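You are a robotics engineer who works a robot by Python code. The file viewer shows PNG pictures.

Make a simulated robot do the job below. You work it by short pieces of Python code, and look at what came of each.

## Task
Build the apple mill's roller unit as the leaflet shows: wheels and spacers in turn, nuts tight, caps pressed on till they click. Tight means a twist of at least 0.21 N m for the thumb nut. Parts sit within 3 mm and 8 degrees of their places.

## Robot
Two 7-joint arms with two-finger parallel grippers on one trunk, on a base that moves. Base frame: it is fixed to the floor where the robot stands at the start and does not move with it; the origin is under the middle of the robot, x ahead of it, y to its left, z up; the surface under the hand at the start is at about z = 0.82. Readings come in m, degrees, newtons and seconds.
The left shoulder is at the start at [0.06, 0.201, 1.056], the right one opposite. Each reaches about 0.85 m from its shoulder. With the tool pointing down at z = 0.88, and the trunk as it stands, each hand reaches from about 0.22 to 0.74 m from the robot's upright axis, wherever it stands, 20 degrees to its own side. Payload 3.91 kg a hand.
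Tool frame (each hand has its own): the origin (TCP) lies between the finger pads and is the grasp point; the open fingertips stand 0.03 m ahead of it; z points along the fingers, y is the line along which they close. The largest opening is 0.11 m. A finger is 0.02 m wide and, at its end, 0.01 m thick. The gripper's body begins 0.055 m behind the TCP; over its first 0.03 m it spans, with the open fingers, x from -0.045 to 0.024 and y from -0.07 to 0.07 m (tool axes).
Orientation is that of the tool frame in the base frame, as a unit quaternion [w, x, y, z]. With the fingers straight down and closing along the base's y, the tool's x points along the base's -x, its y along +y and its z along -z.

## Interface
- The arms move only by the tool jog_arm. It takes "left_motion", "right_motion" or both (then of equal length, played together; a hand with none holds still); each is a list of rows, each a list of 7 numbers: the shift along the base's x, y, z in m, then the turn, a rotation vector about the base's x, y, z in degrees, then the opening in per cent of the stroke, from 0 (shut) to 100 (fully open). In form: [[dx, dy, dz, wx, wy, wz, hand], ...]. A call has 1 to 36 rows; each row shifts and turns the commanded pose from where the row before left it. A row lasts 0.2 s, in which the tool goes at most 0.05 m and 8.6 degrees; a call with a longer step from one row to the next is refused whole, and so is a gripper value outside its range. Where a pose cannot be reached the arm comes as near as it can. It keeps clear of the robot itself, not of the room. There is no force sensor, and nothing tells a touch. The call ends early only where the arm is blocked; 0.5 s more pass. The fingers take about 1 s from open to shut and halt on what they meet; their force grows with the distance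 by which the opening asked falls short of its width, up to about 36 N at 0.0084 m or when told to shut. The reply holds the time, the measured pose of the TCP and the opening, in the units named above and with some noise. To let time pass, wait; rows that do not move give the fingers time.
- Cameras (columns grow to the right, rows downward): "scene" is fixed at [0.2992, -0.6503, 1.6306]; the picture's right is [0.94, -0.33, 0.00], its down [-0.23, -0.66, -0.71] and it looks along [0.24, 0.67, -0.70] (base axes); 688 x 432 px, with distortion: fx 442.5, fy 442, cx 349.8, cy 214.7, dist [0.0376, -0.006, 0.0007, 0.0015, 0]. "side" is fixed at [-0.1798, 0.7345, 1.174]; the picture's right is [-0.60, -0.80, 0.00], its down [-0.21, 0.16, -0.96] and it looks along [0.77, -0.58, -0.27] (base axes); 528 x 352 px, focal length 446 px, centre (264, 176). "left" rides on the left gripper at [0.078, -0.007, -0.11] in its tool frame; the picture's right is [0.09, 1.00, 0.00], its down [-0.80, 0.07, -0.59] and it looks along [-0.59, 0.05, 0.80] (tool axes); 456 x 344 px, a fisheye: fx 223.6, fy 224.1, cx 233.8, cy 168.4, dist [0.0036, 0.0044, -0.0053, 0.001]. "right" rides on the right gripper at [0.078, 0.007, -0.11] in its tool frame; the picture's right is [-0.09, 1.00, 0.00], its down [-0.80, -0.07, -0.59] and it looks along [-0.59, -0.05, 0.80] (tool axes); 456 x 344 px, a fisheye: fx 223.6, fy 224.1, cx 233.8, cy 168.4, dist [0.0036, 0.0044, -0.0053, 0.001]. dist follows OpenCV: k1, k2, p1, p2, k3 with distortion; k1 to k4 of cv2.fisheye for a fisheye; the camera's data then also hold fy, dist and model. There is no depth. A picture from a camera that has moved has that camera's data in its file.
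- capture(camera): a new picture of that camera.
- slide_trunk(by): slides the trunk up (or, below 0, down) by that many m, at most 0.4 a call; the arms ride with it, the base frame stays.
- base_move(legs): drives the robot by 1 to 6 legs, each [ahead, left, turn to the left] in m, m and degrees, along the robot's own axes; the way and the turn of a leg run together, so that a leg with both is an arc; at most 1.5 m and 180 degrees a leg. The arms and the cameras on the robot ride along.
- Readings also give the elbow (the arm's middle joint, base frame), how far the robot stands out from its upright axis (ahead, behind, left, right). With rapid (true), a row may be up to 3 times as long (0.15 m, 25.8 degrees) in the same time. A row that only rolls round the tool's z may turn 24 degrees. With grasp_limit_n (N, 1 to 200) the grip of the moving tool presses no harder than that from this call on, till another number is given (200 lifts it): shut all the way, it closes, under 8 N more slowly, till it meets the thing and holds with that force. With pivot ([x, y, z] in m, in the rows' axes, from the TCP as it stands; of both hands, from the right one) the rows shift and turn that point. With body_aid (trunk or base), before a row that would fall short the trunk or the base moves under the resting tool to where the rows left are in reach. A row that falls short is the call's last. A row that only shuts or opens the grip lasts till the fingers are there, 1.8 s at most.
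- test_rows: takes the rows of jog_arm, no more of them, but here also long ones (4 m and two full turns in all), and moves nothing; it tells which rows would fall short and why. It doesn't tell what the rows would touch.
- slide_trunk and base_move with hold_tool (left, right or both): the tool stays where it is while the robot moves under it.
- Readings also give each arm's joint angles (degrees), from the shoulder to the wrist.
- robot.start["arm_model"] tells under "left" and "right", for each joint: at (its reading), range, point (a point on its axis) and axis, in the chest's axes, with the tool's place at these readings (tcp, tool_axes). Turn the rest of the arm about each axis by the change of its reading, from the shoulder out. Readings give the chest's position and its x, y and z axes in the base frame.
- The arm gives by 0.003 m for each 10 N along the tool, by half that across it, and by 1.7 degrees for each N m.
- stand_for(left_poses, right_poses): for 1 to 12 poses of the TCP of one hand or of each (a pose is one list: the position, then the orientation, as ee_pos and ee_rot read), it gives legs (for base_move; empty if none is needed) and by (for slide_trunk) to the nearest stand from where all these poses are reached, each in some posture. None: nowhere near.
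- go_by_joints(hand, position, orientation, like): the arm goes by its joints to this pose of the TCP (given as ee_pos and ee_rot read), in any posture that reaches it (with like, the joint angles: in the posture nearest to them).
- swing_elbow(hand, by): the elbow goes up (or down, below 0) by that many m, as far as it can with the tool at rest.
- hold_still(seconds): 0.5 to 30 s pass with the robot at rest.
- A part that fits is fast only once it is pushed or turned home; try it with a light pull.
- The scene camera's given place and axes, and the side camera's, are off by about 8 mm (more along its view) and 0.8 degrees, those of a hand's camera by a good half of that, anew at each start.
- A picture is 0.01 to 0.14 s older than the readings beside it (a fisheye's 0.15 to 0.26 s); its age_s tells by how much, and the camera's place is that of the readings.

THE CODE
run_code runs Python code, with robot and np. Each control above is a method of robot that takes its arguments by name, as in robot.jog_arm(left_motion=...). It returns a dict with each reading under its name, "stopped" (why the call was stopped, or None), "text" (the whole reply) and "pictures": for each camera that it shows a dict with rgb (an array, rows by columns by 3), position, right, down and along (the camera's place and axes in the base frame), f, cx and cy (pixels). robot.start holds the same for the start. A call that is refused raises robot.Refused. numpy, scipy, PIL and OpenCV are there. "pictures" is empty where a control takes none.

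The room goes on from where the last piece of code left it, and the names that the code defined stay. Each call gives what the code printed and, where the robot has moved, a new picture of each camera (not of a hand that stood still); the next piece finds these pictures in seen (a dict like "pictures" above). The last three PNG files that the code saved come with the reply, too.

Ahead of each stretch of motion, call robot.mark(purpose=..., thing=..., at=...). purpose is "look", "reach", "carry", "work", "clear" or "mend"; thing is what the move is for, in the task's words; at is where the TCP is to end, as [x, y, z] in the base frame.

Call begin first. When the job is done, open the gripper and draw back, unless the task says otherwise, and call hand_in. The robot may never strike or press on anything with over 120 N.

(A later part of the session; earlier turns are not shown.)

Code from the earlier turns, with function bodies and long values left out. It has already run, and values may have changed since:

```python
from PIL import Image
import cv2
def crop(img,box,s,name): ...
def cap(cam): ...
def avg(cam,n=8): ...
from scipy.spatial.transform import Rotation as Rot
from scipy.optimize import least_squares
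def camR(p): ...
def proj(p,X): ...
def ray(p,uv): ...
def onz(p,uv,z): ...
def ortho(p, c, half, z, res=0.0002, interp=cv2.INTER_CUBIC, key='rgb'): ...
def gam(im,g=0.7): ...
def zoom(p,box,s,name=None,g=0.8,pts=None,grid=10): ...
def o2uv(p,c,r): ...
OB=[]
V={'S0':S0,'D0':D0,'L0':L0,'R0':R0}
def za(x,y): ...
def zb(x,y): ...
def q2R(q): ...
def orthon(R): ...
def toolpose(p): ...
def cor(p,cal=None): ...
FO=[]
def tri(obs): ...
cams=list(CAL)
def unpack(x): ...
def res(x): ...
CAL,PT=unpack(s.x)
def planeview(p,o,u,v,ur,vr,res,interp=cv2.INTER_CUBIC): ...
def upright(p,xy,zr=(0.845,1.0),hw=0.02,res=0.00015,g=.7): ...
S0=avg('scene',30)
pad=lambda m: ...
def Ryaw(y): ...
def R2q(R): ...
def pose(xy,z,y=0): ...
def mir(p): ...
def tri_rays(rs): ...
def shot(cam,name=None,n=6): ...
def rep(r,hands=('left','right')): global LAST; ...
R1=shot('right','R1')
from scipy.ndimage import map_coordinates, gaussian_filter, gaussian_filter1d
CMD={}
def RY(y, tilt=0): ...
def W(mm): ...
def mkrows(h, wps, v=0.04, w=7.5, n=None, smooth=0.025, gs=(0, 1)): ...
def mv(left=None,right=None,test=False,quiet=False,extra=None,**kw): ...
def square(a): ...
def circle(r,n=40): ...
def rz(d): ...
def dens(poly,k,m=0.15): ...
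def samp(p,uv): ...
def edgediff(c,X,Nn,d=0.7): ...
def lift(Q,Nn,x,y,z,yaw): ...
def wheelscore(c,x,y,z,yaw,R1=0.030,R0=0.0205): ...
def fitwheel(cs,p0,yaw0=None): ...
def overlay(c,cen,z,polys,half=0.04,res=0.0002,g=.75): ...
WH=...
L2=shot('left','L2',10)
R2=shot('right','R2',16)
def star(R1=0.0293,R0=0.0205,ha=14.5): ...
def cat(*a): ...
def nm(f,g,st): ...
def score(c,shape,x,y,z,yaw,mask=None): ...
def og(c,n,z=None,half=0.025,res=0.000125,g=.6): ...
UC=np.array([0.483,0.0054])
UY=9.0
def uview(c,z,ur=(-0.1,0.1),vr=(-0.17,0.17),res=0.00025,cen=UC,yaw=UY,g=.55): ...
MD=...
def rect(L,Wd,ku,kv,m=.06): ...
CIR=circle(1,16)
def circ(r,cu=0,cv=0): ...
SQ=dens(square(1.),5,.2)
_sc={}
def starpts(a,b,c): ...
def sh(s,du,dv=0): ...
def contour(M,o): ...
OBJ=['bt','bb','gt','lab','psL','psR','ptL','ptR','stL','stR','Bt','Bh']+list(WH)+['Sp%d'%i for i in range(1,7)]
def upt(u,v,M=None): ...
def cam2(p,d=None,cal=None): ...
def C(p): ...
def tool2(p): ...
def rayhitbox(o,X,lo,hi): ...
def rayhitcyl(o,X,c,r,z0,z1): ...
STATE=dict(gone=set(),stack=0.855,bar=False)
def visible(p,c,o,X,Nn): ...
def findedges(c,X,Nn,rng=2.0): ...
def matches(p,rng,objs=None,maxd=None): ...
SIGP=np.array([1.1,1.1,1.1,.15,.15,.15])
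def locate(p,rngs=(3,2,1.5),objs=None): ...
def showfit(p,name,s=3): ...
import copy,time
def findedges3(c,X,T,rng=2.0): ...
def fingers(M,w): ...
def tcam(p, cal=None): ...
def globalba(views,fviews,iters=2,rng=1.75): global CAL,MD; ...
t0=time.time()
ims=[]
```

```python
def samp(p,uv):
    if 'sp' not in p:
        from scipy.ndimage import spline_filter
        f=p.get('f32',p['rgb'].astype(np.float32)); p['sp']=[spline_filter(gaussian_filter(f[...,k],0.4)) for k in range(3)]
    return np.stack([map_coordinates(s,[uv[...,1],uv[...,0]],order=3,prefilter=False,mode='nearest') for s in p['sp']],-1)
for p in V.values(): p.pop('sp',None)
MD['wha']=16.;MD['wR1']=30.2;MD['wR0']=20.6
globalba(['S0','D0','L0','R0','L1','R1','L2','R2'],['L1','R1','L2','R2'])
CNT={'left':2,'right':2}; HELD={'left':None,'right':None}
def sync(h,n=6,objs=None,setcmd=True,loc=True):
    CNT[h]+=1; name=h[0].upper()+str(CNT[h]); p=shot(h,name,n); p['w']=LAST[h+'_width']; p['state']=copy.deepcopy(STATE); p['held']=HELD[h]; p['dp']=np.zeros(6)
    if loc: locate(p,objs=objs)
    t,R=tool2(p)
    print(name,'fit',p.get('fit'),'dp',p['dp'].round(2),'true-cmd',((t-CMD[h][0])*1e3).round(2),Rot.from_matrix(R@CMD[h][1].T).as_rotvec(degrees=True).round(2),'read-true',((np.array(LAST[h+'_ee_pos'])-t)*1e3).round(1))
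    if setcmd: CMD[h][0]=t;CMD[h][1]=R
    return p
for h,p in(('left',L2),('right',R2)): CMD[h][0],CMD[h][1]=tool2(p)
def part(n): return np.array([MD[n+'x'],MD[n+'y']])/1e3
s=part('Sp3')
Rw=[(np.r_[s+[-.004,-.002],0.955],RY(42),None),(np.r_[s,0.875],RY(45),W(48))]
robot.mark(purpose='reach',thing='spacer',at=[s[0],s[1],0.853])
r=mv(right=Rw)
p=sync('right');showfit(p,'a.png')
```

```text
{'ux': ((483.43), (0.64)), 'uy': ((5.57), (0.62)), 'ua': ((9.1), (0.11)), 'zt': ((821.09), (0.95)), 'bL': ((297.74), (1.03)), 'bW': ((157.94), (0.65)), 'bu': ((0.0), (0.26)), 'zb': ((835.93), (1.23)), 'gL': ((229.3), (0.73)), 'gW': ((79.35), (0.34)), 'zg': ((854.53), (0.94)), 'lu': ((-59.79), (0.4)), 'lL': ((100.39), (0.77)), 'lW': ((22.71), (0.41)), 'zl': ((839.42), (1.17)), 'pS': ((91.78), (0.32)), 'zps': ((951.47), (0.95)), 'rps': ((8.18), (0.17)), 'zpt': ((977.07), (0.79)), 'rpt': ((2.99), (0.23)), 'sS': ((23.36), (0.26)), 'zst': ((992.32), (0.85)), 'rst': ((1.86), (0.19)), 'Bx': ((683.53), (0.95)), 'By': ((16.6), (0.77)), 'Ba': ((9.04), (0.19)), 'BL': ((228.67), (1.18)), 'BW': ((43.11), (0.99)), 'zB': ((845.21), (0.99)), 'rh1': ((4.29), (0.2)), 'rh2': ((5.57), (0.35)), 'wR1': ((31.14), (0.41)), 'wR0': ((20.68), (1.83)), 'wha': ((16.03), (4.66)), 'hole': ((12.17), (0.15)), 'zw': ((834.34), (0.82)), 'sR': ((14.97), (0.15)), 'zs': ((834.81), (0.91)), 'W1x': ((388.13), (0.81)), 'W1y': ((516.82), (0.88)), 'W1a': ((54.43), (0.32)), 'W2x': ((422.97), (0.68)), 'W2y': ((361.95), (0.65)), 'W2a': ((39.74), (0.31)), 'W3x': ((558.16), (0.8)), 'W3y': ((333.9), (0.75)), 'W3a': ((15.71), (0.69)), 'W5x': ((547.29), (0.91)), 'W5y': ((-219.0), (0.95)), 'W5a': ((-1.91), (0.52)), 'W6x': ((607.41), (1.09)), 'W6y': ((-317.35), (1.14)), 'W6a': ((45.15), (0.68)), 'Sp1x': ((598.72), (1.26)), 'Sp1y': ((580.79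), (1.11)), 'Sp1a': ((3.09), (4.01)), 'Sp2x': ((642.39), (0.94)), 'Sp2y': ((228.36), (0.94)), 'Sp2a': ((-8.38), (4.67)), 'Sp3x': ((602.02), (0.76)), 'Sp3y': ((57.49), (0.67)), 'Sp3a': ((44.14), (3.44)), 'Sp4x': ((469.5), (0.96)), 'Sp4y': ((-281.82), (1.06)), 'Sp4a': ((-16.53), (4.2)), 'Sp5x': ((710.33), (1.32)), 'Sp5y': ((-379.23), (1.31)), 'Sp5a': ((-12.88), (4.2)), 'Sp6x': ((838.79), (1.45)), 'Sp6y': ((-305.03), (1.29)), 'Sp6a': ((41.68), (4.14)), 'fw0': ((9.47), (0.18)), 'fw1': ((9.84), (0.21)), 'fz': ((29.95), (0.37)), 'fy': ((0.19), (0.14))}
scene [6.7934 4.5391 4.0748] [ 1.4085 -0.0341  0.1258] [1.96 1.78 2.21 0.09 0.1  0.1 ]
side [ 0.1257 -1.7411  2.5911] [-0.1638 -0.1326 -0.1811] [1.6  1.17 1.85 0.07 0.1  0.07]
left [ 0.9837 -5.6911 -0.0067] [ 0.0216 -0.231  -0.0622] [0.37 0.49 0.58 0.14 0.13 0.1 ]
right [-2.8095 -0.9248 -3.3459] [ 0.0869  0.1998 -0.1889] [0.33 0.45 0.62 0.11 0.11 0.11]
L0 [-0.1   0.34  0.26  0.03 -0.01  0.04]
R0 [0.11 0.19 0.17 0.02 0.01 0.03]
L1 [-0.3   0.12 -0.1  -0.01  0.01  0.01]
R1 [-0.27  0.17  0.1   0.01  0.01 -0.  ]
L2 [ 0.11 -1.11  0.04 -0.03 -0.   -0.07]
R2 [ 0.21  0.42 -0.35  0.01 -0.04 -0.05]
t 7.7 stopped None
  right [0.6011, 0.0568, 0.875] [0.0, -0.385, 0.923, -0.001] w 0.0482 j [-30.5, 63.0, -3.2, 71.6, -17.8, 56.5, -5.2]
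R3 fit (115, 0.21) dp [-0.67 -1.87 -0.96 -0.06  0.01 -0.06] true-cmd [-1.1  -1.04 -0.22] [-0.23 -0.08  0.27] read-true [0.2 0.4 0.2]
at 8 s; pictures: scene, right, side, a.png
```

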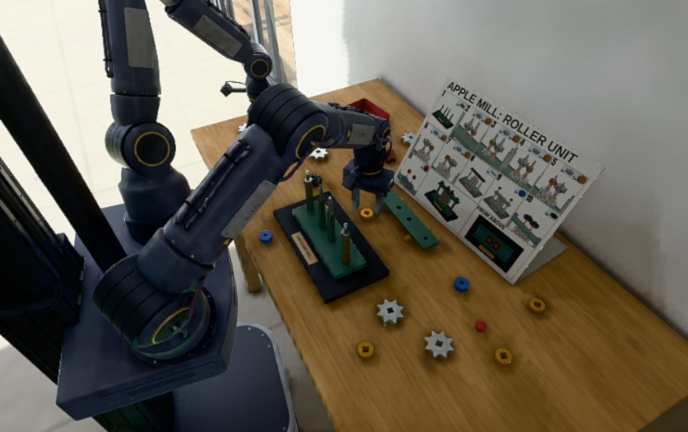

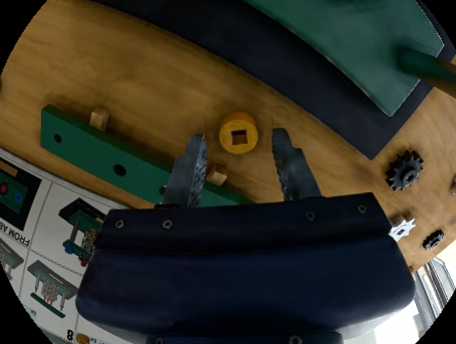

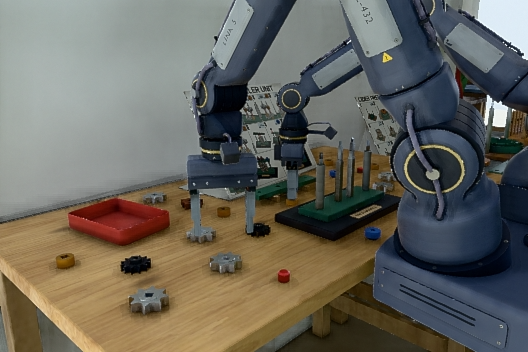

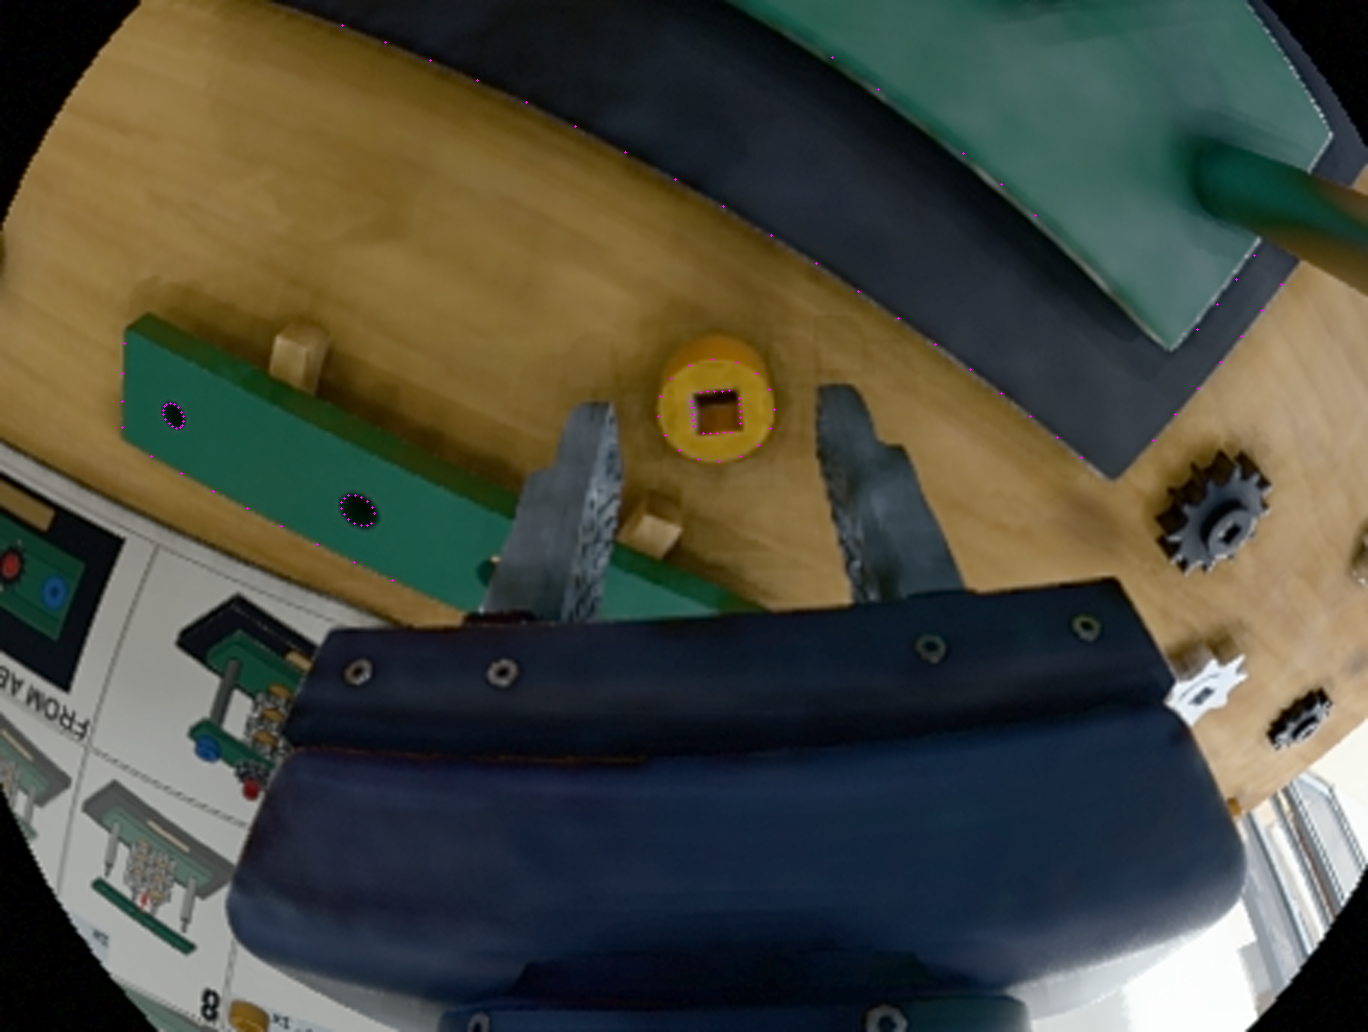

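```python
R3=p
globalba(['S0','D0','L0','R0','L1','R1','L2','R2','R3'],['L1','R1','L2','R2','R3'])
c=C(R3);s=part('Sp3')
def cylpts(s,r,z,n=40): return np.c_[circle(r,n)+s,np.full(n,z)]
a=zoom(R3,(210,100,270,160),12,g=.6,pts=np.vstack([proj(c,cylpts(s,MD['sR']/1e3,z)) for z in(MD['zs']/1e3,0.8195)]))
c=C(L2);w=part('W1');st=star(MD['wR1']/1e3,MD['wR0']/1e3,MD['wha'])@rz(MD['W1a']).T+w
b=zoom(L2,(340,0,400,60),12,g=.6,pts=np.vstack([proj(c,np.c_[st,np.full(24,z)]) for z in(MD['zw']/1e3,0.8195)]))
Image.fromarray(np.hstack([a,b])).save('a.png')
```

```text
{'ux': ((483.65), (0.57)), 'uy': ((5.92), (0.54)), 'ua': ((9.15), (0.1)), 'zt': ((821.21), (0.91)), 'bL': ((297.48), (0.91)), 'bW': ((157.8), (0.53)), 'bu': ((-0.11), (0.22)), 'zb': ((836.65), (0.99)), 'gL': ((229.09), (0.7)), 'gW': ((79.38), (0.33)), 'zg': ((854.42), (0.86)), 'lu': ((-59.85), (0.39)), 'lL': ((100.34), (0.76)), 'lW': ((22.68), (0.41)), 'zl': ((839.61), (1.14)), 'pS': ((91.75), (0.3)), 'zps': ((951.81), (0.91)), 'rps': ((8.19), (0.17)), 'zpt': ((977.19), (0.76)), 'rpt': ((3.0), (0.23)), 'sS': ((23.13), (0.22)), 'zst': ((992.44), (0.83)), 'rst': ((1.95), (0.18)), 'Bx': ((683.66), (0.84)), 'By': ((17.12), (0.66)), 'Ba': ((9.07), (0.17)), 'BL': ((228.78), (1.0)), 'BW': ((43.21), (0.7)), 'zB': ((845.4), (0.9)), 'rh1': ((4.43), (0.16)), 'rh2': ((6.2), (0.19)), 'wR1': ((31.21), (0.42)), 'wR0': ((20.66), (1.84)), 'wha': ((16.02), (4.66)), 'hole': ((12.19), (0.14)), 'zw': ((834.52), (0.76)), 'sR': ((14.99), (0.12)), 'zs': ((835.05), (0.85)), 'W1x': ((387.98), (0.77)), 'W1y': ((517.03), (0.85)), 'W1a': ((54.46), (0.32)), 'W2x': ((422.92), (0.64)), 'W2y': ((362.18), (0.63)), 'W2a': ((39.78), (0.31)), 'W3x': ((558.07), (0.74)), 'W3y': ((334.26), (0.72)), 'W3a': ((15.85), (0.69)), 'W5x': ((547.66), (0.82)), 'W5y':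 ((-218.48), (0.85)), 'W5a': ((-1.86), (0.52)), 'W6x': ((607.84), (1.0)), 'W6y': ((-316.79), (1.02)), 'W6a': ((45.19), (0.68)), 'Sp1x': ((598.53), (1.21)), 'Sp1y': ((581.14), (1.07)), 'Sp1a': ((4.12), (4.0)), 'Sp2x': ((642.41), (0.87)), 'Sp2y': ((228.86), (0.9)), 'Sp2a': ((-7.71), (4.67)), 'Sp3x': ((602.14), (0.65)), 'Sp3y': ((58.04), (0.57)), 'Sp3a': ((47.28), (2.52)), 'Sp4x': ((469.93), (0.89)), 'Sp4y': ((-281.4), (0.97)), 'Sp4a': ((-17.48), (4.2)), 'Sp5x': ((710.79), (1.21)), 'Sp5y': ((-378.55), (1.19)), 'Sp5a': ((-13.04), (4.19)), 'Sp6x': ((839.21), (1.32)), 'Sp6y': ((-304.24), (1.15)), 'Sp6a': ((42.87), (4.09)), 'fw0': ((9.46), (0.17)), 'fw1': ((9.87), (0.21)), 'fz': ((29.98), (0.37)), 'fy': ((0.23), (0.12))}
scene [7.1425 4.2432 4.4775] [ 1.3988 -0.0133  0.1702] [1.92 1.74 2.1  0.09 0.1  0.09]
side [ 0.6176 -1.6965  2.5568] [-0.1731 -0.0826 -0.184 ] [1.56 1.16 1.81 0.07 0.1  0.07]
left [ 0.9182 -5.6969 -0.0985] [ 0.0222 -0.2624 -0.0449] [0.36 0.49 0.55 0.14 0.12 0.1 ]
right [-2.9138 -0.9624 -3.3679] [ 0.0858  0.1755 -0.1814] [0.29 0.43 0.6  0.11 0.1  0.1 ]
L0 [-0.09  0.37  0.3   0.04 -0.02  0.05]
R0 [0.27 0.33 0.19 0.02 0.   0.04]
L1 [-0.28  0.19 -0.06 -0.    0.    0.02]
R1 [-0.17  0.3   0.2   0.03 -0.01  0.01]
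L2 [ 0.1  -0.94  0.17 -0.03  0.   -0.07]
R2 [ 0.38  0.99 -0.23 -0.01 -0.06 -0.02]
R3 [-0.54 -1.35 -0.58 -0.03  0.03 -0.05]
at 8 s; pictures: a.png
```

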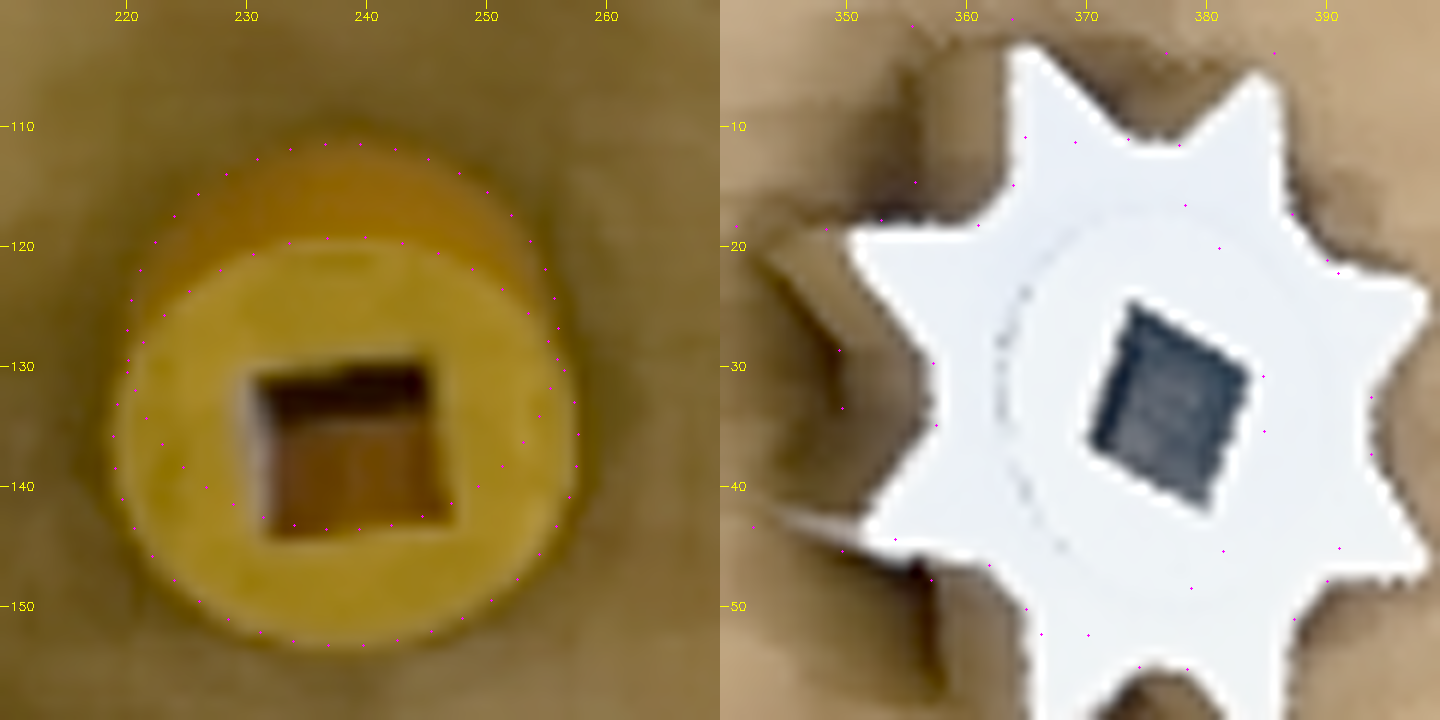

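```python
ZT=0.8197
def grip(h,mm,limit=None,rows=1):
    g=W(mm); kw={h+'_motion':[[0,0,0,0,0,0,g]]*rows}
    if limit: kw['grasp_limit_n']=limit
    r=robot.jog_arm(**kw); CMD[h][2]=g; rep(r,(h,)); return r
def Rz3(a): return Rot.from_euler('z',a,degrees=True).as_matrix()
def shape(kind):
    hs=dens(square(MD['hole']),9,.17)
    if kind=='W': Q,Nn=dens(star(MD['wR1'],MD['wR0'],MD['wha']),4,.25); keep=np.array([(i//4)%3!=2 for i in range(len(Q))]); Q,Nn=cat((Q[keep],Nn[keep]),hs)
    elif kind=='S': cc=circle(1,48); Q,Nn=cat((cc*MD['sR'],cc),hs)
    else: return SHAPES[kind]()
    return np.c_[Q/1e3,np.zeros(len(Q))],np.c_[-Nn[:,1],Nn[:,0],np.zeros(len(Q))]
G={}
def fitpart(p,kind,t0,R0,sig=(3,3,.6,.5,.5,10),rngs=(4,2.5,1.5,1.25),show=None,half=0.036,mask=None):
    # part pose (top face centre) in the tool frame of view p
    C(p);c=tcam(p);X,T=shape(kind);d=np.zeros(6);sig=np.array(sig,float);w=p['w']/2
    def ps(d): return t0+R0@d[:3]/1e3,R0@Rot.from_rotvec(np.radians(d[3:])).as_matrix()
    for rng in rngs:
        t,R=ps(d);Xt=t+X@R.T; ok=np.ones(len(X),bool)
        for lo,hi in (((-.011,w-.0012,-.06),(.011,w+.02,.031)),((-.011,-w-.02,-.06),(.011,-w+.0012,.031)),((-.045,-.078,-.12),(.026,.078,-.053))): ok&=~rayhitbox(c['position'],c['position']+(Xt-c['position'])*1.03,lo,hi)
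        if mask is not None: ok&=mask(X,Xt,c)
        E,Nn,Wt=findedges4(c,Xt[ok],T[ok]@R.T,rng)
        def f(d):
            t,R=ps(d); r=((proj(c,t+X[ok]@R.T)-E)*Nn).sum(1)/.3; return np.r_[.7*Wt*np.sign(r)*np.sqrt(np.log1p(r*r)+1e-12),d/sig]
        d=least_squares(f,d,max_nfev=30).x
    t,R=ps(d); r=((proj(c,t+X[ok]@R.T)-E)*Nn).sum(1)
    print('  part fit d',d.round(2),'n',int((Wt>0).sum()),'med',np.median(np.abs(r[Wt>0])).round(2),'in tool',(t*1e3).round(2))
    if show:
        u=proj(c,t).round().astype(int); hw=int(half/np.linalg.norm(t-c['position'])*224)+6; s=max(3,int(400/hw))
        box=(max(0,u[0]-hw),max(0,u[1]-hw),u[0]+hw,u[1]+hw)
        zoom(p,box,s,show,g=.65,pts=proj(c,t+X[ok]@R.T))
    return t,R
def findedges4(c,X,T,rng):
    u=proj(c,X); t=proj(c,X+1e-4*T)-u; t/=np.linalg.norm(t,axis=-1,keepdims=True)+1e-12
    n=np.stack([t[:,1],-t[:,0]],1); ss=np.arange(-rng,rng+.01,.125); g=0
    for k in(-.7,0,.7):
        b=u[:,None]+k*t[:,None]+ss[None,:,None]*n[:,None]; g=g+samp(c,b+.5*n[:,None])-samp(c,b-.5*n[:,None])
    g=np.linalg.norm(g,axis=-1)/3; i=np.argmax(g*np.exp(-.5*(ss/(1.6*rng))**2),1); ar=np.arange(len(i))
    for _ in range(4):
        j=np.clip(i,1,len(ss)-2); i=np.where(g[ar,j+1]>g[ar,j],j+1,np.where(g[ar,j-1]>g[ar,j],j-1,j))
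    gm=g[ar,i]; return u+ss[i][:,None]*n,n,np.clip((gm-3)/10,0,1)*((i>0)&(i<len(ss)-1))
def yawof(R): return np.degrees(np.arctan2(R[1,0],R[0,0]))
def hyaw(R): return np.degrees(np.arctan2(-R[0,1],R[1,1]))
def worldpart(p,kind,xyz,yaw,**kw):
    t,R=tool2(p); a,b=fitpart(p,kind,R.T@(np.array(xyz)-t),R.T@Rz3(yaw),**kw); return t+R@a,yawof(R@b)
def setG(h,xyz,yaw): t,R=CMD[h][:2]; G[h]=(R.T@(np.array(xyz)-t),R.T@Rz3(yaw))
def handfor(h,xyz,yaw): # tool pose that puts the held part's top centre at xyz, level, at this yaw
    R=Rz3(yaw)@G[h][1].T; return np.array(xyz)-R@G[h][0],R
def nearyaw(h,psi,base=None,per=90):
    base=MD['ua'] if base is None else base
    return min((base+per*k for k in range(-int(360/per),int(360/per)+1)),key=lambda y:abs((hyaw(Rz3(y)@G[h][1].T)-psi+180)%360-180))
CMD['right'][0],CMD['right'][1]=tool2(R3)
pp,py=worldpart(R3,'S',np.r_[part('Sp3'),MD['zs']/1e3],47.3,sig=(3,3,.3,.05,.05,10));print(pp,py)
mv(right=[(np.r_[pp[:2],0.8525],RY(46),W(42))],v=0.02)
grip('right',0,15)
setG('right',pp,py);STATE['gone'].add('Sp3');HELD['right']=((-.019,-.019,.014),(.019,.019,.036))
p=sync('right');t,R=tool2(p);setG('right',pp,py)
G['right']=fitpart(p,'S',*G['right'],show='a.png',half=.025)
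```

```text
part fit d [-0.06  0.02  0.11 -0.   -0.    2.2 ] n 80 med 0.13 in tool [-1.54  0.13 40.01]
[0.6021 0.058  0.8352] 49.499762002936265
t 8.7 stopped None
  right [0.6031, 0.0588, 0.8518] [0.002, -0.389, 0.921, 0.003] w 0.042 j [-29.5, 65.4, -3.2, 71.3, -18.1, 53.9, -5.8]
t 10.1 stopped None
  right [0.6032, 0.0589, 0.8519] [0.003, -0.389, 0.921, 0.003] w 0.0292 j [-29.4, 65.4, -3.1, 71.3, -18.0, 53.8, -5.9]
R4 fit (73, 0.13) dp [-1.34 -0.85  1.15 -0.3  -0.12 -0.03] true-cmd [ 1.33 -0.97  0.2 ] [ 0.22 -0.3  -0.26] read-true [-0.2  1.8 -0.8]
  part fit d [-0.47 -1.54  0.42 -0.09 -0.1  -1.56] n 66 med 0.13 in tool [ 0.72  0.07 17.12]
at 10 s; pictures: scene, right, side, a.png
```

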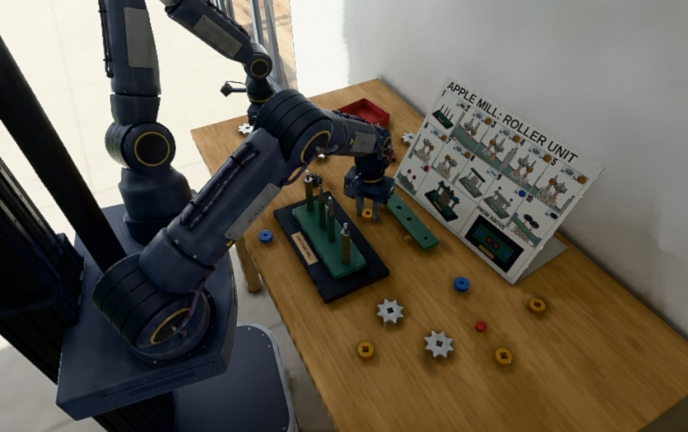

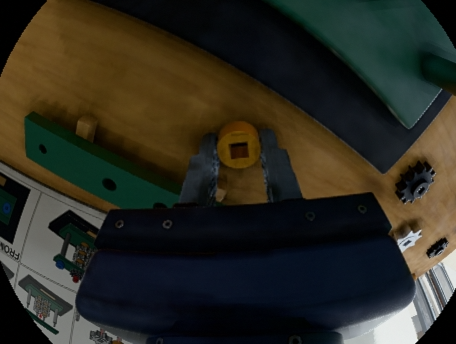

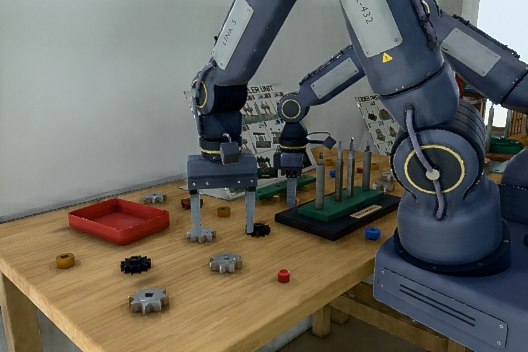

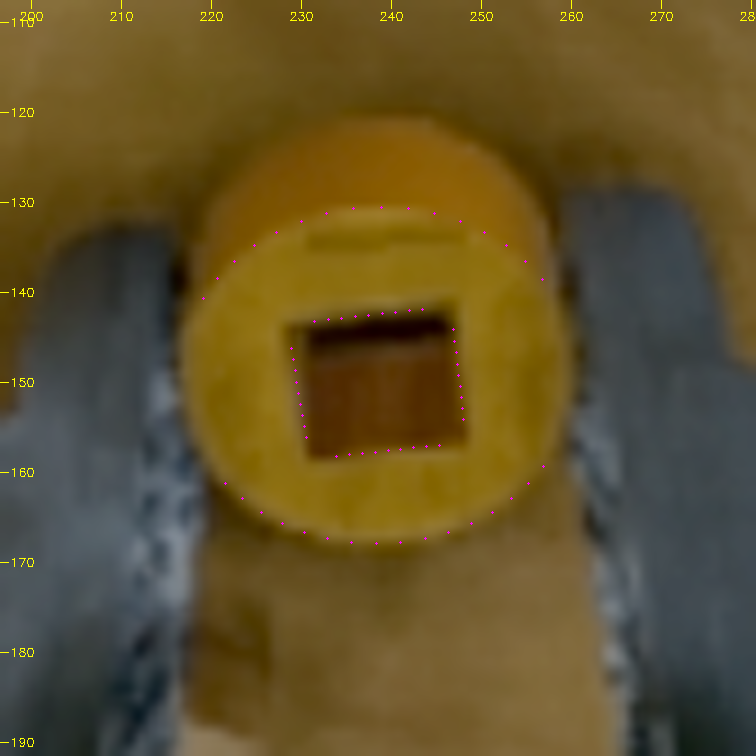

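```python
def shaft(side): return upt(0,MD['sS']*(1 if side=='L' else -1))
h='right'; yw=nearyaw(h,99); sx=shaft('R')
pt,Rt=handfor(h,np.r_[sx,0.9925+0.015+0.010],yw); print(yw,pt,hyaw(Rt))
p0=CMD[h][0]
wp=[(np.r_[p0[:2],0.90],RY(50),None),(np.r_[p0[:2]+[-.008,-.006],0.985],RY(66),None),(np.r_[0.545,0.02,1.056],RY(85),None),(pt+[0.006,0.004,0.014],Rt,None),(pt,Rt,None)]
mv(right=wp,test=True)
robot.mark(purpose='carry',thing='spacer onto the right shaft',at=[pt[0],pt[1],0.944])
mv(right=wp)
p=sync(h);showfit(p,'b.png')
g=fitpart(p,'S',*G[h],show='a.png',half=.025)
```

```text
-260.84862234304643 [ 0.4873 -0.0163  1.0346] 96.94797112359781
10 every row is in reach
t 12.5 stopped None
  right [0.4878, -0.016, 1.0325] [0.002, 0.749, -0.662, -0.002] w 0.0292 j [-26.2, 30.1, 11.0, 96.4, -23.0, 68.1, -49.5]
R5 fit (208, 0.13) dp [ 0.67  0.41  2.8   0.12  0.01 -0.08] true-cmd [1.4  0.05 1.31] [-0.14  0.32  0.04] read-true [-0.9  0.2 -3.4]
  part fit d [-0.1  -0.02  0.31 -0.08 -0.12  0.48] n 68 med 0.13 in tool [ 0.82  0.05 16.8 ]
at 13 s; pictures: scene, right, side, b.png, a.png
```

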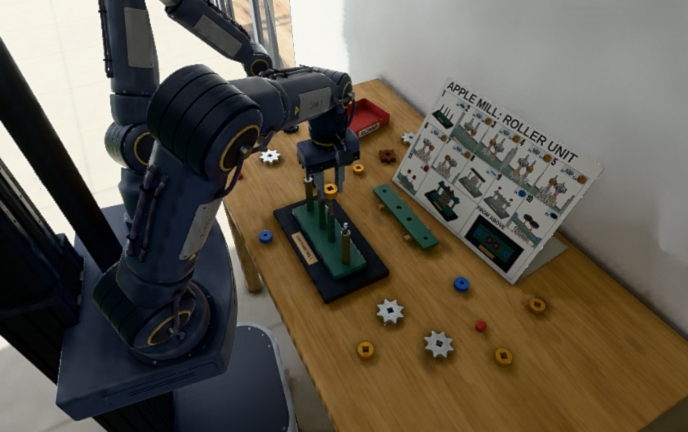

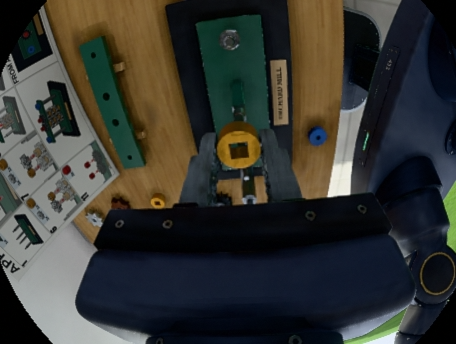

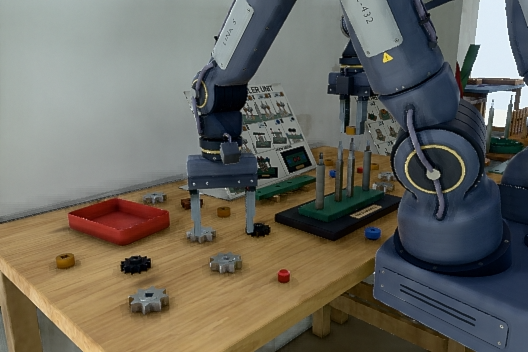

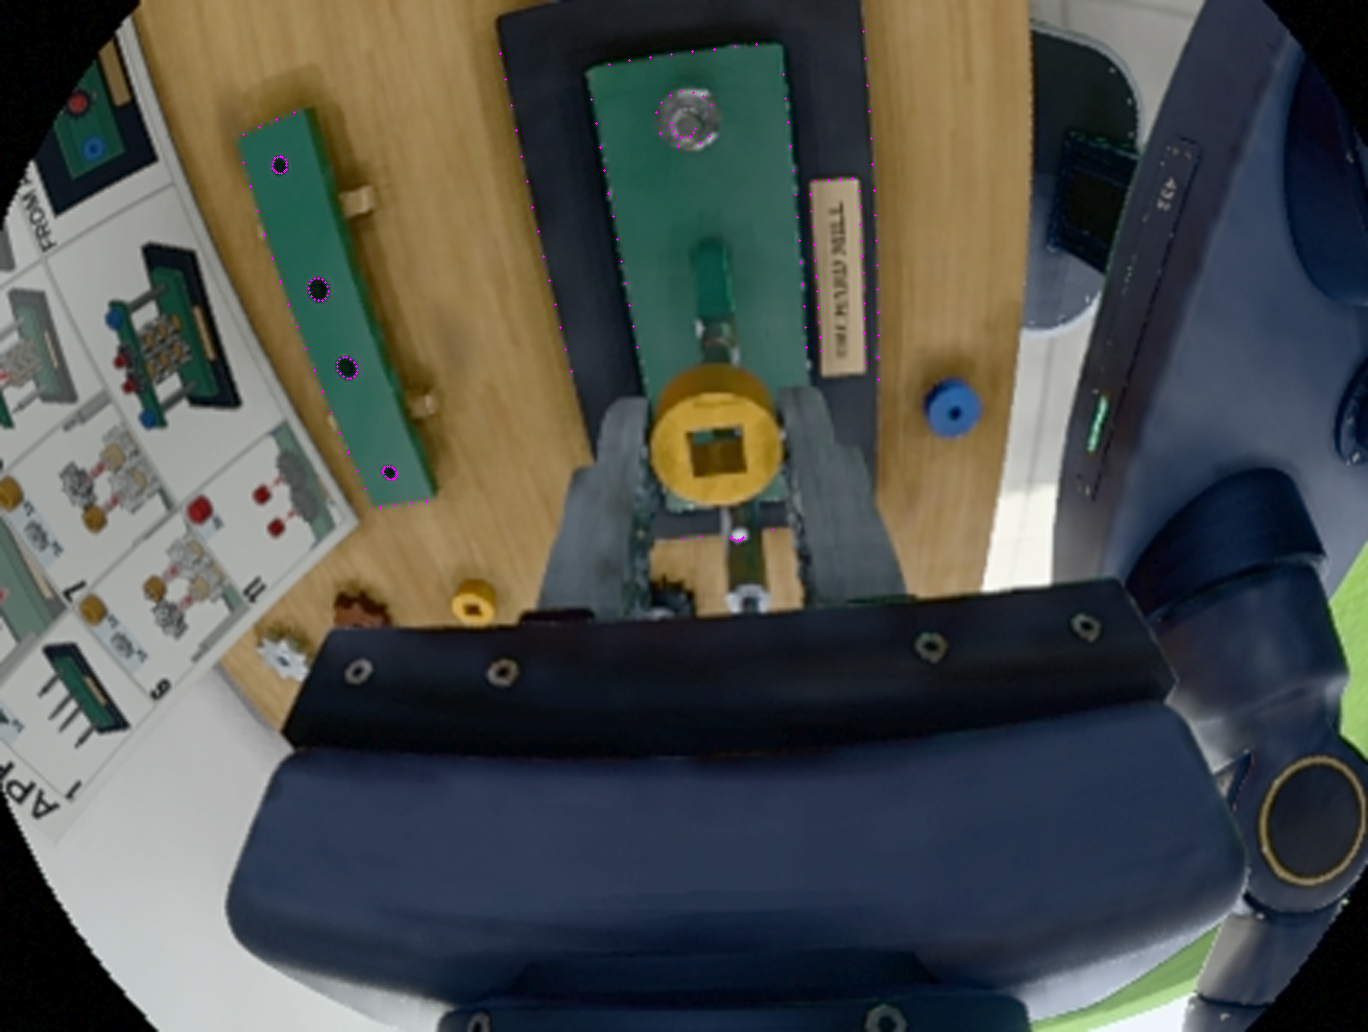

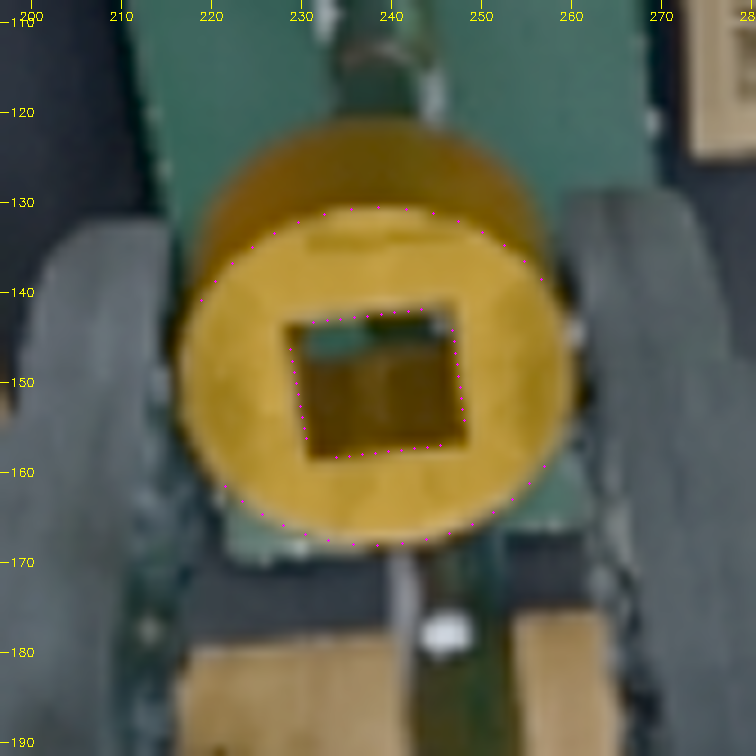

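```python
R5=p
r=robot.hold_still(seconds=0.5);rep(r,('right',))
p=sync(h);R6=p
print(p['age_s'],toolpose(R5)[0],toolpose(R6)[0],tool2(R5)[0],tool2(R6)[0])
print(np.abs(R5['f32']-R6['f32']).mean())
globalba(['S0','D0','L0','R0','L1','R1','L2','R2','R3','R4','R6'],['L1','R1','L2','R2','R3'])
showfit(R6,'b.png')
```

```text
t 13.0 stopped None
  right [0.488, -0.0159, 1.0327] [0.002, 0.749, -0.662, -0.003] w 0.0292 j [-26.2, 30.2, 10.9, 96.4, -23.0, 68.2, -49.4]
R6 fit (208, 0.14) dp [ 0.06  0.04  1.21  0.06  0.01 -0.02] true-cmd [-0.35 -0.31 -1.52] [-0.08  0.02 -0.02] read-true [-0.4  0.6 -1.7]
0.175 [ 0.4881 -0.0166  1.0331] [ 0.4883 -0.0166  1.0332] [ 0.4887 -0.0162  1.0359] [ 0.4884 -0.0165  1.0344]
3.4655132
{'ux': ((483.86), (0.47)), 'uy': ((5.95), (0.46)), 'ua': ((9.14), (0.1)), 'zt': ((820.79), (0.86)), 'bL': ((297.26), (0.86)), 'bW': ((157.72), (0.46)), 'bu': ((-0.08), (0.17)), 'zb': ((836.98), (0.88)), 'gL': ((229.34), (0.61)), 'gW': ((79.64), (0.28)), 'zg': ((853.96), (0.78)), 'lu': ((-59.82), (0.25)), 'lL': ((100.35), (0.66)), 'lW': ((22.63), (0.31)), 'zl': ((839.14), (0.91)), 'pS': ((91.66), (0.25)), 'zps': ((952.04), (0.86)), 'rps': ((8.63), (0.15)), 'zpt': ((977.18), (0.74)), 'rpt': ((3.02), (0.22)), 'sS': ((23.08), (0.18)), 'zst': ((992.17), (0.74)), 'rst': ((1.86), (0.17)), 'Bx': ((683.94), (0.7)), 'By': ((17.34), (0.56)), 'Ba': ((9.02), (0.15)), 'BL': ((228.52), (0.79)), 'BW': ((43.22), (0.52)), 'zB': ((845.14), (0.82)), 'rh1': ((4.48), (0.12)), 'rh2': ((6.27), (0.12)), 'wR1': ((31.22), (0.41)), 'wR0': ((20.67), (1.83)), 'wha': ((16.02), (4.66)), 'hole': ((12.2), (0.14)), 'zw': ((834.28), (0.72)), 'sR': ((14.99), (0.12)), 'zs': ((834.88), (0.81)), 'W1x': ((387.93), (0.75)), 'W1y': ((517.26), (0.84)), 'W1a': ((54.5), (0.32)), 'W2x': ((422.96), (0.6)), 'W2y':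 ((362.31), (0.61)), 'W2a': ((39.81), (0.31)), 'W3x': ((558.19), (0.68)), 'W3y': ((334.43), (0.69)), 'W3a': ((15.86), (0.69)), 'W5x': ((548.04), (0.71)), 'W5y': ((-218.47), (0.74)), 'W5a': ((-1.81), (0.52)), 'W6x': ((608.26), (0.89)), 'W6y': ((-316.79), (0.9)), 'W6a': ((45.2), (0.68)), 'Sp1x': ((598.56), (1.17)), 'Sp1y': ((581.57), (1.04)), 'Sp1a': ((5.07), (4.02)), 'Sp2x': ((642.57), (0.8)), 'Sp2y': ((229.07), (0.87)), 'Sp2a': ((-6.99), (4.67)), 'Sp3x': ((602.38), (0.55)), 'Sp3y': ((58.25), (0.5)), 'Sp3a': ((48.27), (2.5)), 'Sp4x': ((470.24), (0.8)), 'Sp4y': ((-281.46), (0.86)), 'Sp4a': ((-18.03), (4.18)), 'Sp5x': ((711.27), (1.09)), 'Sp5y': ((-378.56), (1.05)), 'Sp5a': ((-13.16), (4.19)), 'Sp6x': ((839.71), (1.18)), 'Sp6y': ((-304.09), (1.03)), 'Sp6a': ((43.8), (4.1)), 'fw0': ((9.48), (0.17)), 'fw1': ((9.88), (0.21)), 'fz': ((29.95), (0.37)), 'fy': ((0.25), (0.12))}
scene [7.5059 4.3297 4.2945] [ 1.3942 -0.0029  0.1935] [1.86 1.67 1.95 0.09 0.1  0.09]
side [ 0.923  -1.5818  2.1679] [-0.1693 -0.0512 -0.1817] [1.54 1.16 1.78 0.07 0.1  0.07]
left [ 0.8157 -5.6755 -0.2325] [ 0.019  -0.2945 -0.0337] [0.36 0.48 0.54 0.14 0.12 0.1 ]
right [-2.8527 -0.9394 -3.6122] [ 0.1008  0.1974 -0.1536] [0.26 0.39 0.57 0.1  0.09 0.09]
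L0 [-0.12  0.36  0.25  0.03 -0.01  0.05]
R0 [0.31 0.42 0.06 0.04 0.01 0.03]
L1 [-0.27  0.2  -0.1  -0.    0.01  0.02]
R1 [-0.13  0.41  0.08  0.04 -0.02  0.02]
L2 [ 0.17 -0.83 -0.07 -0.03  0.   -0.06]
R2 [ 0.73  1.13 -0.6   0.01 -0.03 -0.  ]
R3 [-0.24 -1.08 -0.98  0.03  0.07 -0.05]
R4 [-1.01 -0.57  0.87 -0.15 -0.06 -0.02]
R6 [ 0.19  0.09  0.67  0.06  0.   -0.  ]
at 13 s; pictures: scene, side, b.png
```

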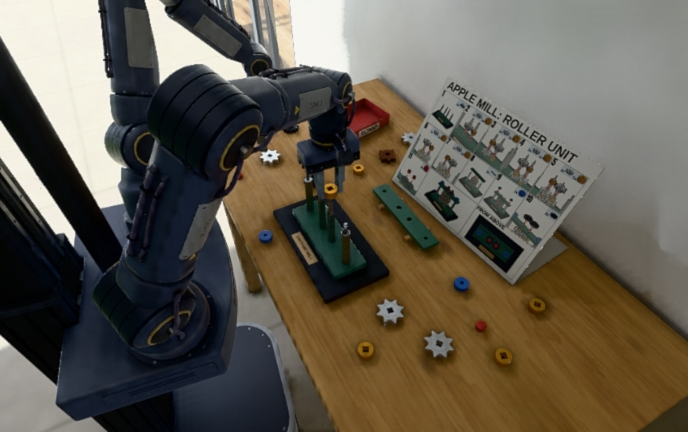

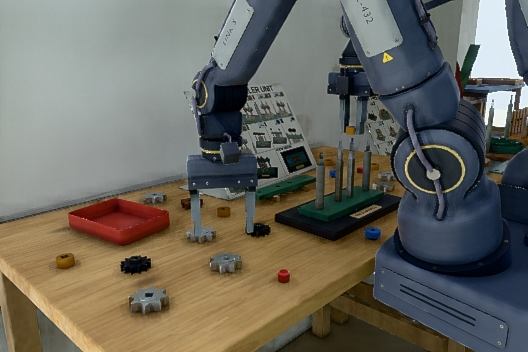

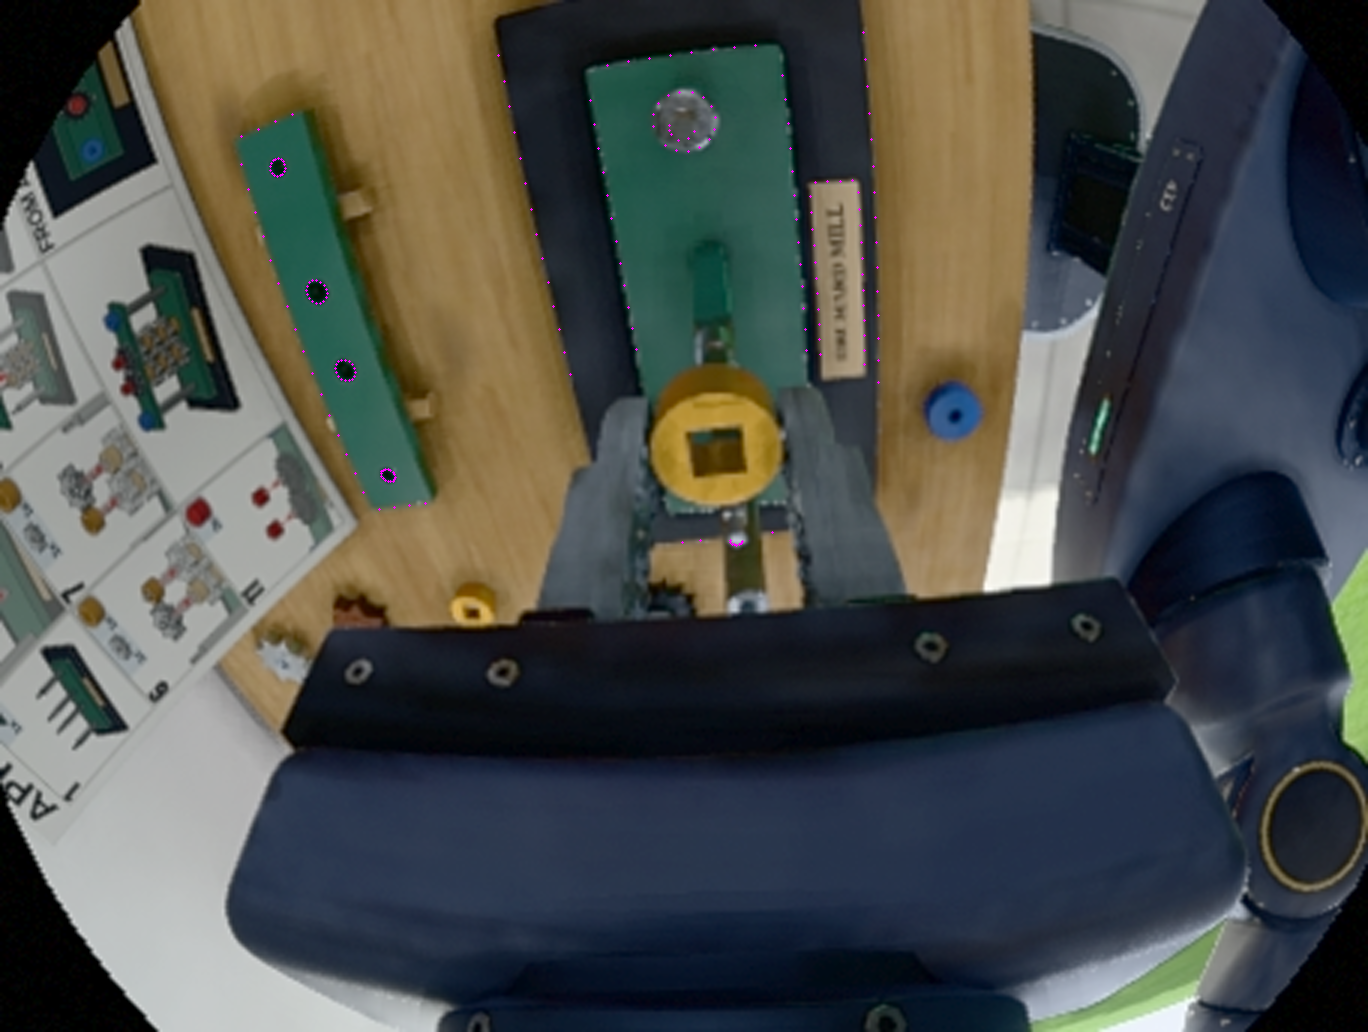

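```python
_mk=mkrows
def mkrows(h,wps,tail=1,**kw):
    if kw.get('n'): kw['n']-=tail
    rows,end=_mk(h,wps,**kw); return rows+[[0.]*6+[rows[-1][6]]]*tail,end
CMD[h][0],CMD[h][1]=tool2(R6)
G[h]=fitpart(R6,'S',*G[h])
sx=shaft('R');yw=nearyaw(h,99)
t,R=CMD[h][:2];print('part now',t+R@G[h][0],yawof(R@G[h][1]),'shaft',sx)
pa,Rt=handfor(h,np.r_[sx,0.9925+0.015+0.003],yw); pb,_=handfor(h,np.r_[sx,0.968+0.015],yw)
mv(right=[(pa,Rt,None),(pb,Rt,None)],v=0.012,smooth=0.004)
p=sync(h);g=fitpart(p,'S',*G[h]);t,R=tool2(p);print('part-shaft',(t+R@g[0]-np.r_[sx,0])*1e3,yawof(R@g[1]))
c=C(p);zoom(p,(200,105,280,195),11,'a.png',g=.6,pts=np.vstack([proj(c,cylpts(sx,0.002,0.9922,10)),proj(c,cylpts(shaft('L'),0.002,0.9922,10))]))
```

```text
part fit d [-0.15 -0.03  0.48 -0.09 -0.15  0.65] n 68 med 0.13 in tool [ 0.86  0.04 16.64]
part now [ 0.4885 -0.0173  1.0172] 99.84023894844802 shaft [ 0.4875 -0.0168]
t 14.3 stopped None
  right [0.4863, -0.0155, 0.9973] [-0.001, 0.748, -0.664, -0.001] w 0.0292 j [-25.6, 32.4, 9.9, 100.3, -24.7, 61.6, -47.5]
R7 fit (206, 0.13) dp [ 0.42 -0.14  2.42  0.    0.21 -0.07] true-cmd [0.59 0.04 0.63] [ 0.17 -0.09  0.27] read-true [-1.8  0.5 -3. ]
  part fit d [-0.08  0.03  0.11 -0.05 -0.   -0.48] n 65 med 0.13 in tool [ 0.95  0.07 16.53]
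part-shaft [  0.5954   0.0015 983.739 ] 98.92879027867507
at 14 s; pictures: scene, right, side, a.png
```

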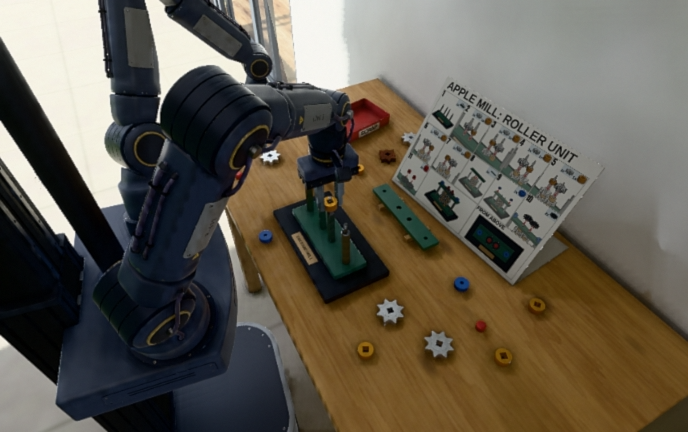

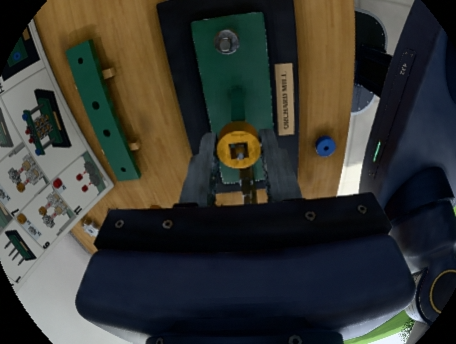

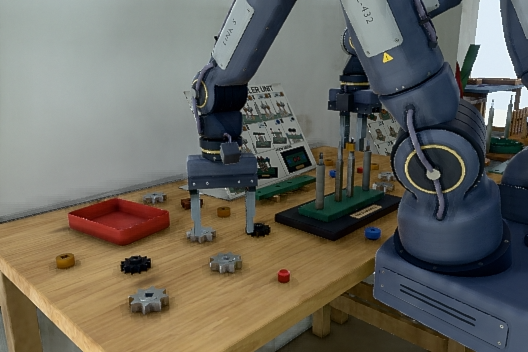

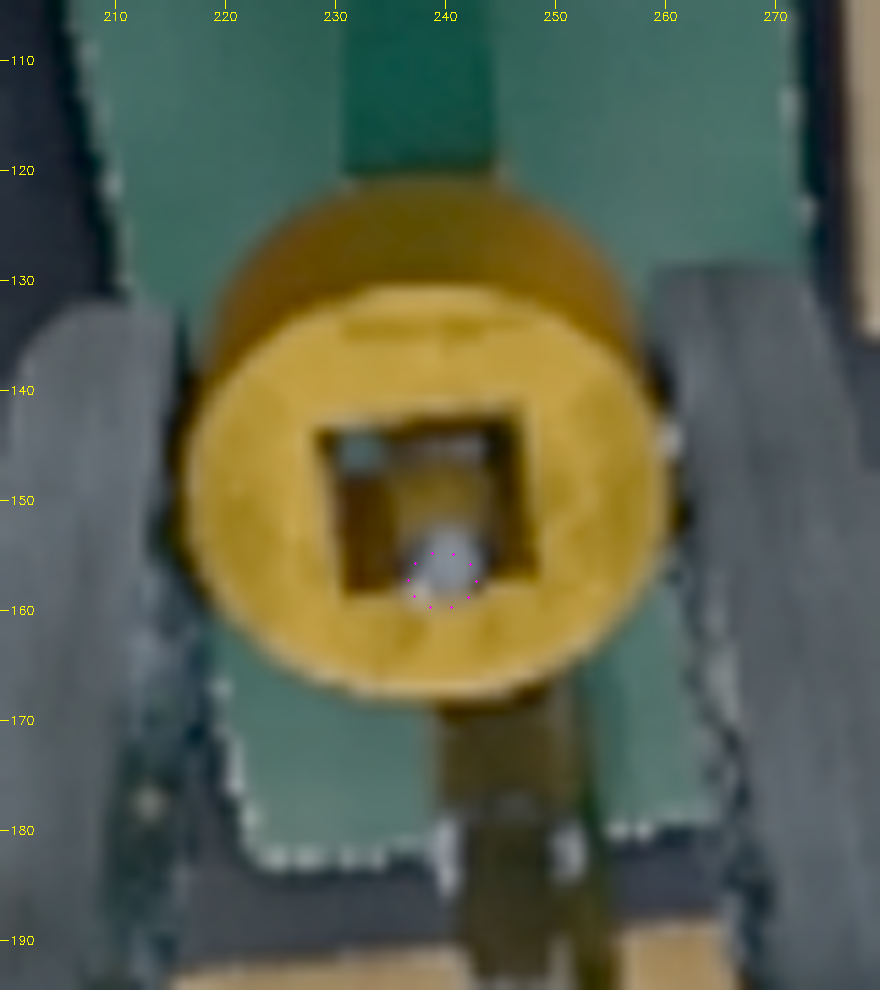

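```python
G[h]=g
pa,Rt=handfor(h,np.r_[sx,0.980],yw); pb,_=handfor(h,np.r_[sx,0.9265],yw);print(pb)
mv(right=[(pa,Rt,None),(pb,Rt,None)],v=0.010,smooth=0.002)
p=sync(h);g=fitpart(p,'S',*G[h],show='a.png',half=.025);t,R=tool2(p);print('part-shaft',(t+R@g[0]-np.r_[sx,0])*1e3,yawof(R@g[1]))
```

```text
[ 0.4875 -0.0159  0.943 ]
t 16.3 stopped None
  right [0.4866, -0.015, 0.942] [0.003, 0.746, -0.666, -0.001] w 0.0292 j [-24.9, 38.3, 7.9, 103.4, -27.9, 53.2, -45.2]
R8 fit (173, 0.13) dp [-0.38 -0.39  0.65 -0.   -0.03 -0.01] true-cmd [ 0.19  0.07 -0.42] [-0.27 -0.05 -0.25] read-true [-1.1  0.8 -0.6]
  part fit d [ 0.02 -0.03 -0.13 -0.02  0.04  1.76] n 62 med 0.28 in tool [ 0.93  0.04 16.65]
part-shaft [  0.2252   0.0183 925.9567] 100.64833822503084
at 16 s; pictures: scene, right, side, a.png
```

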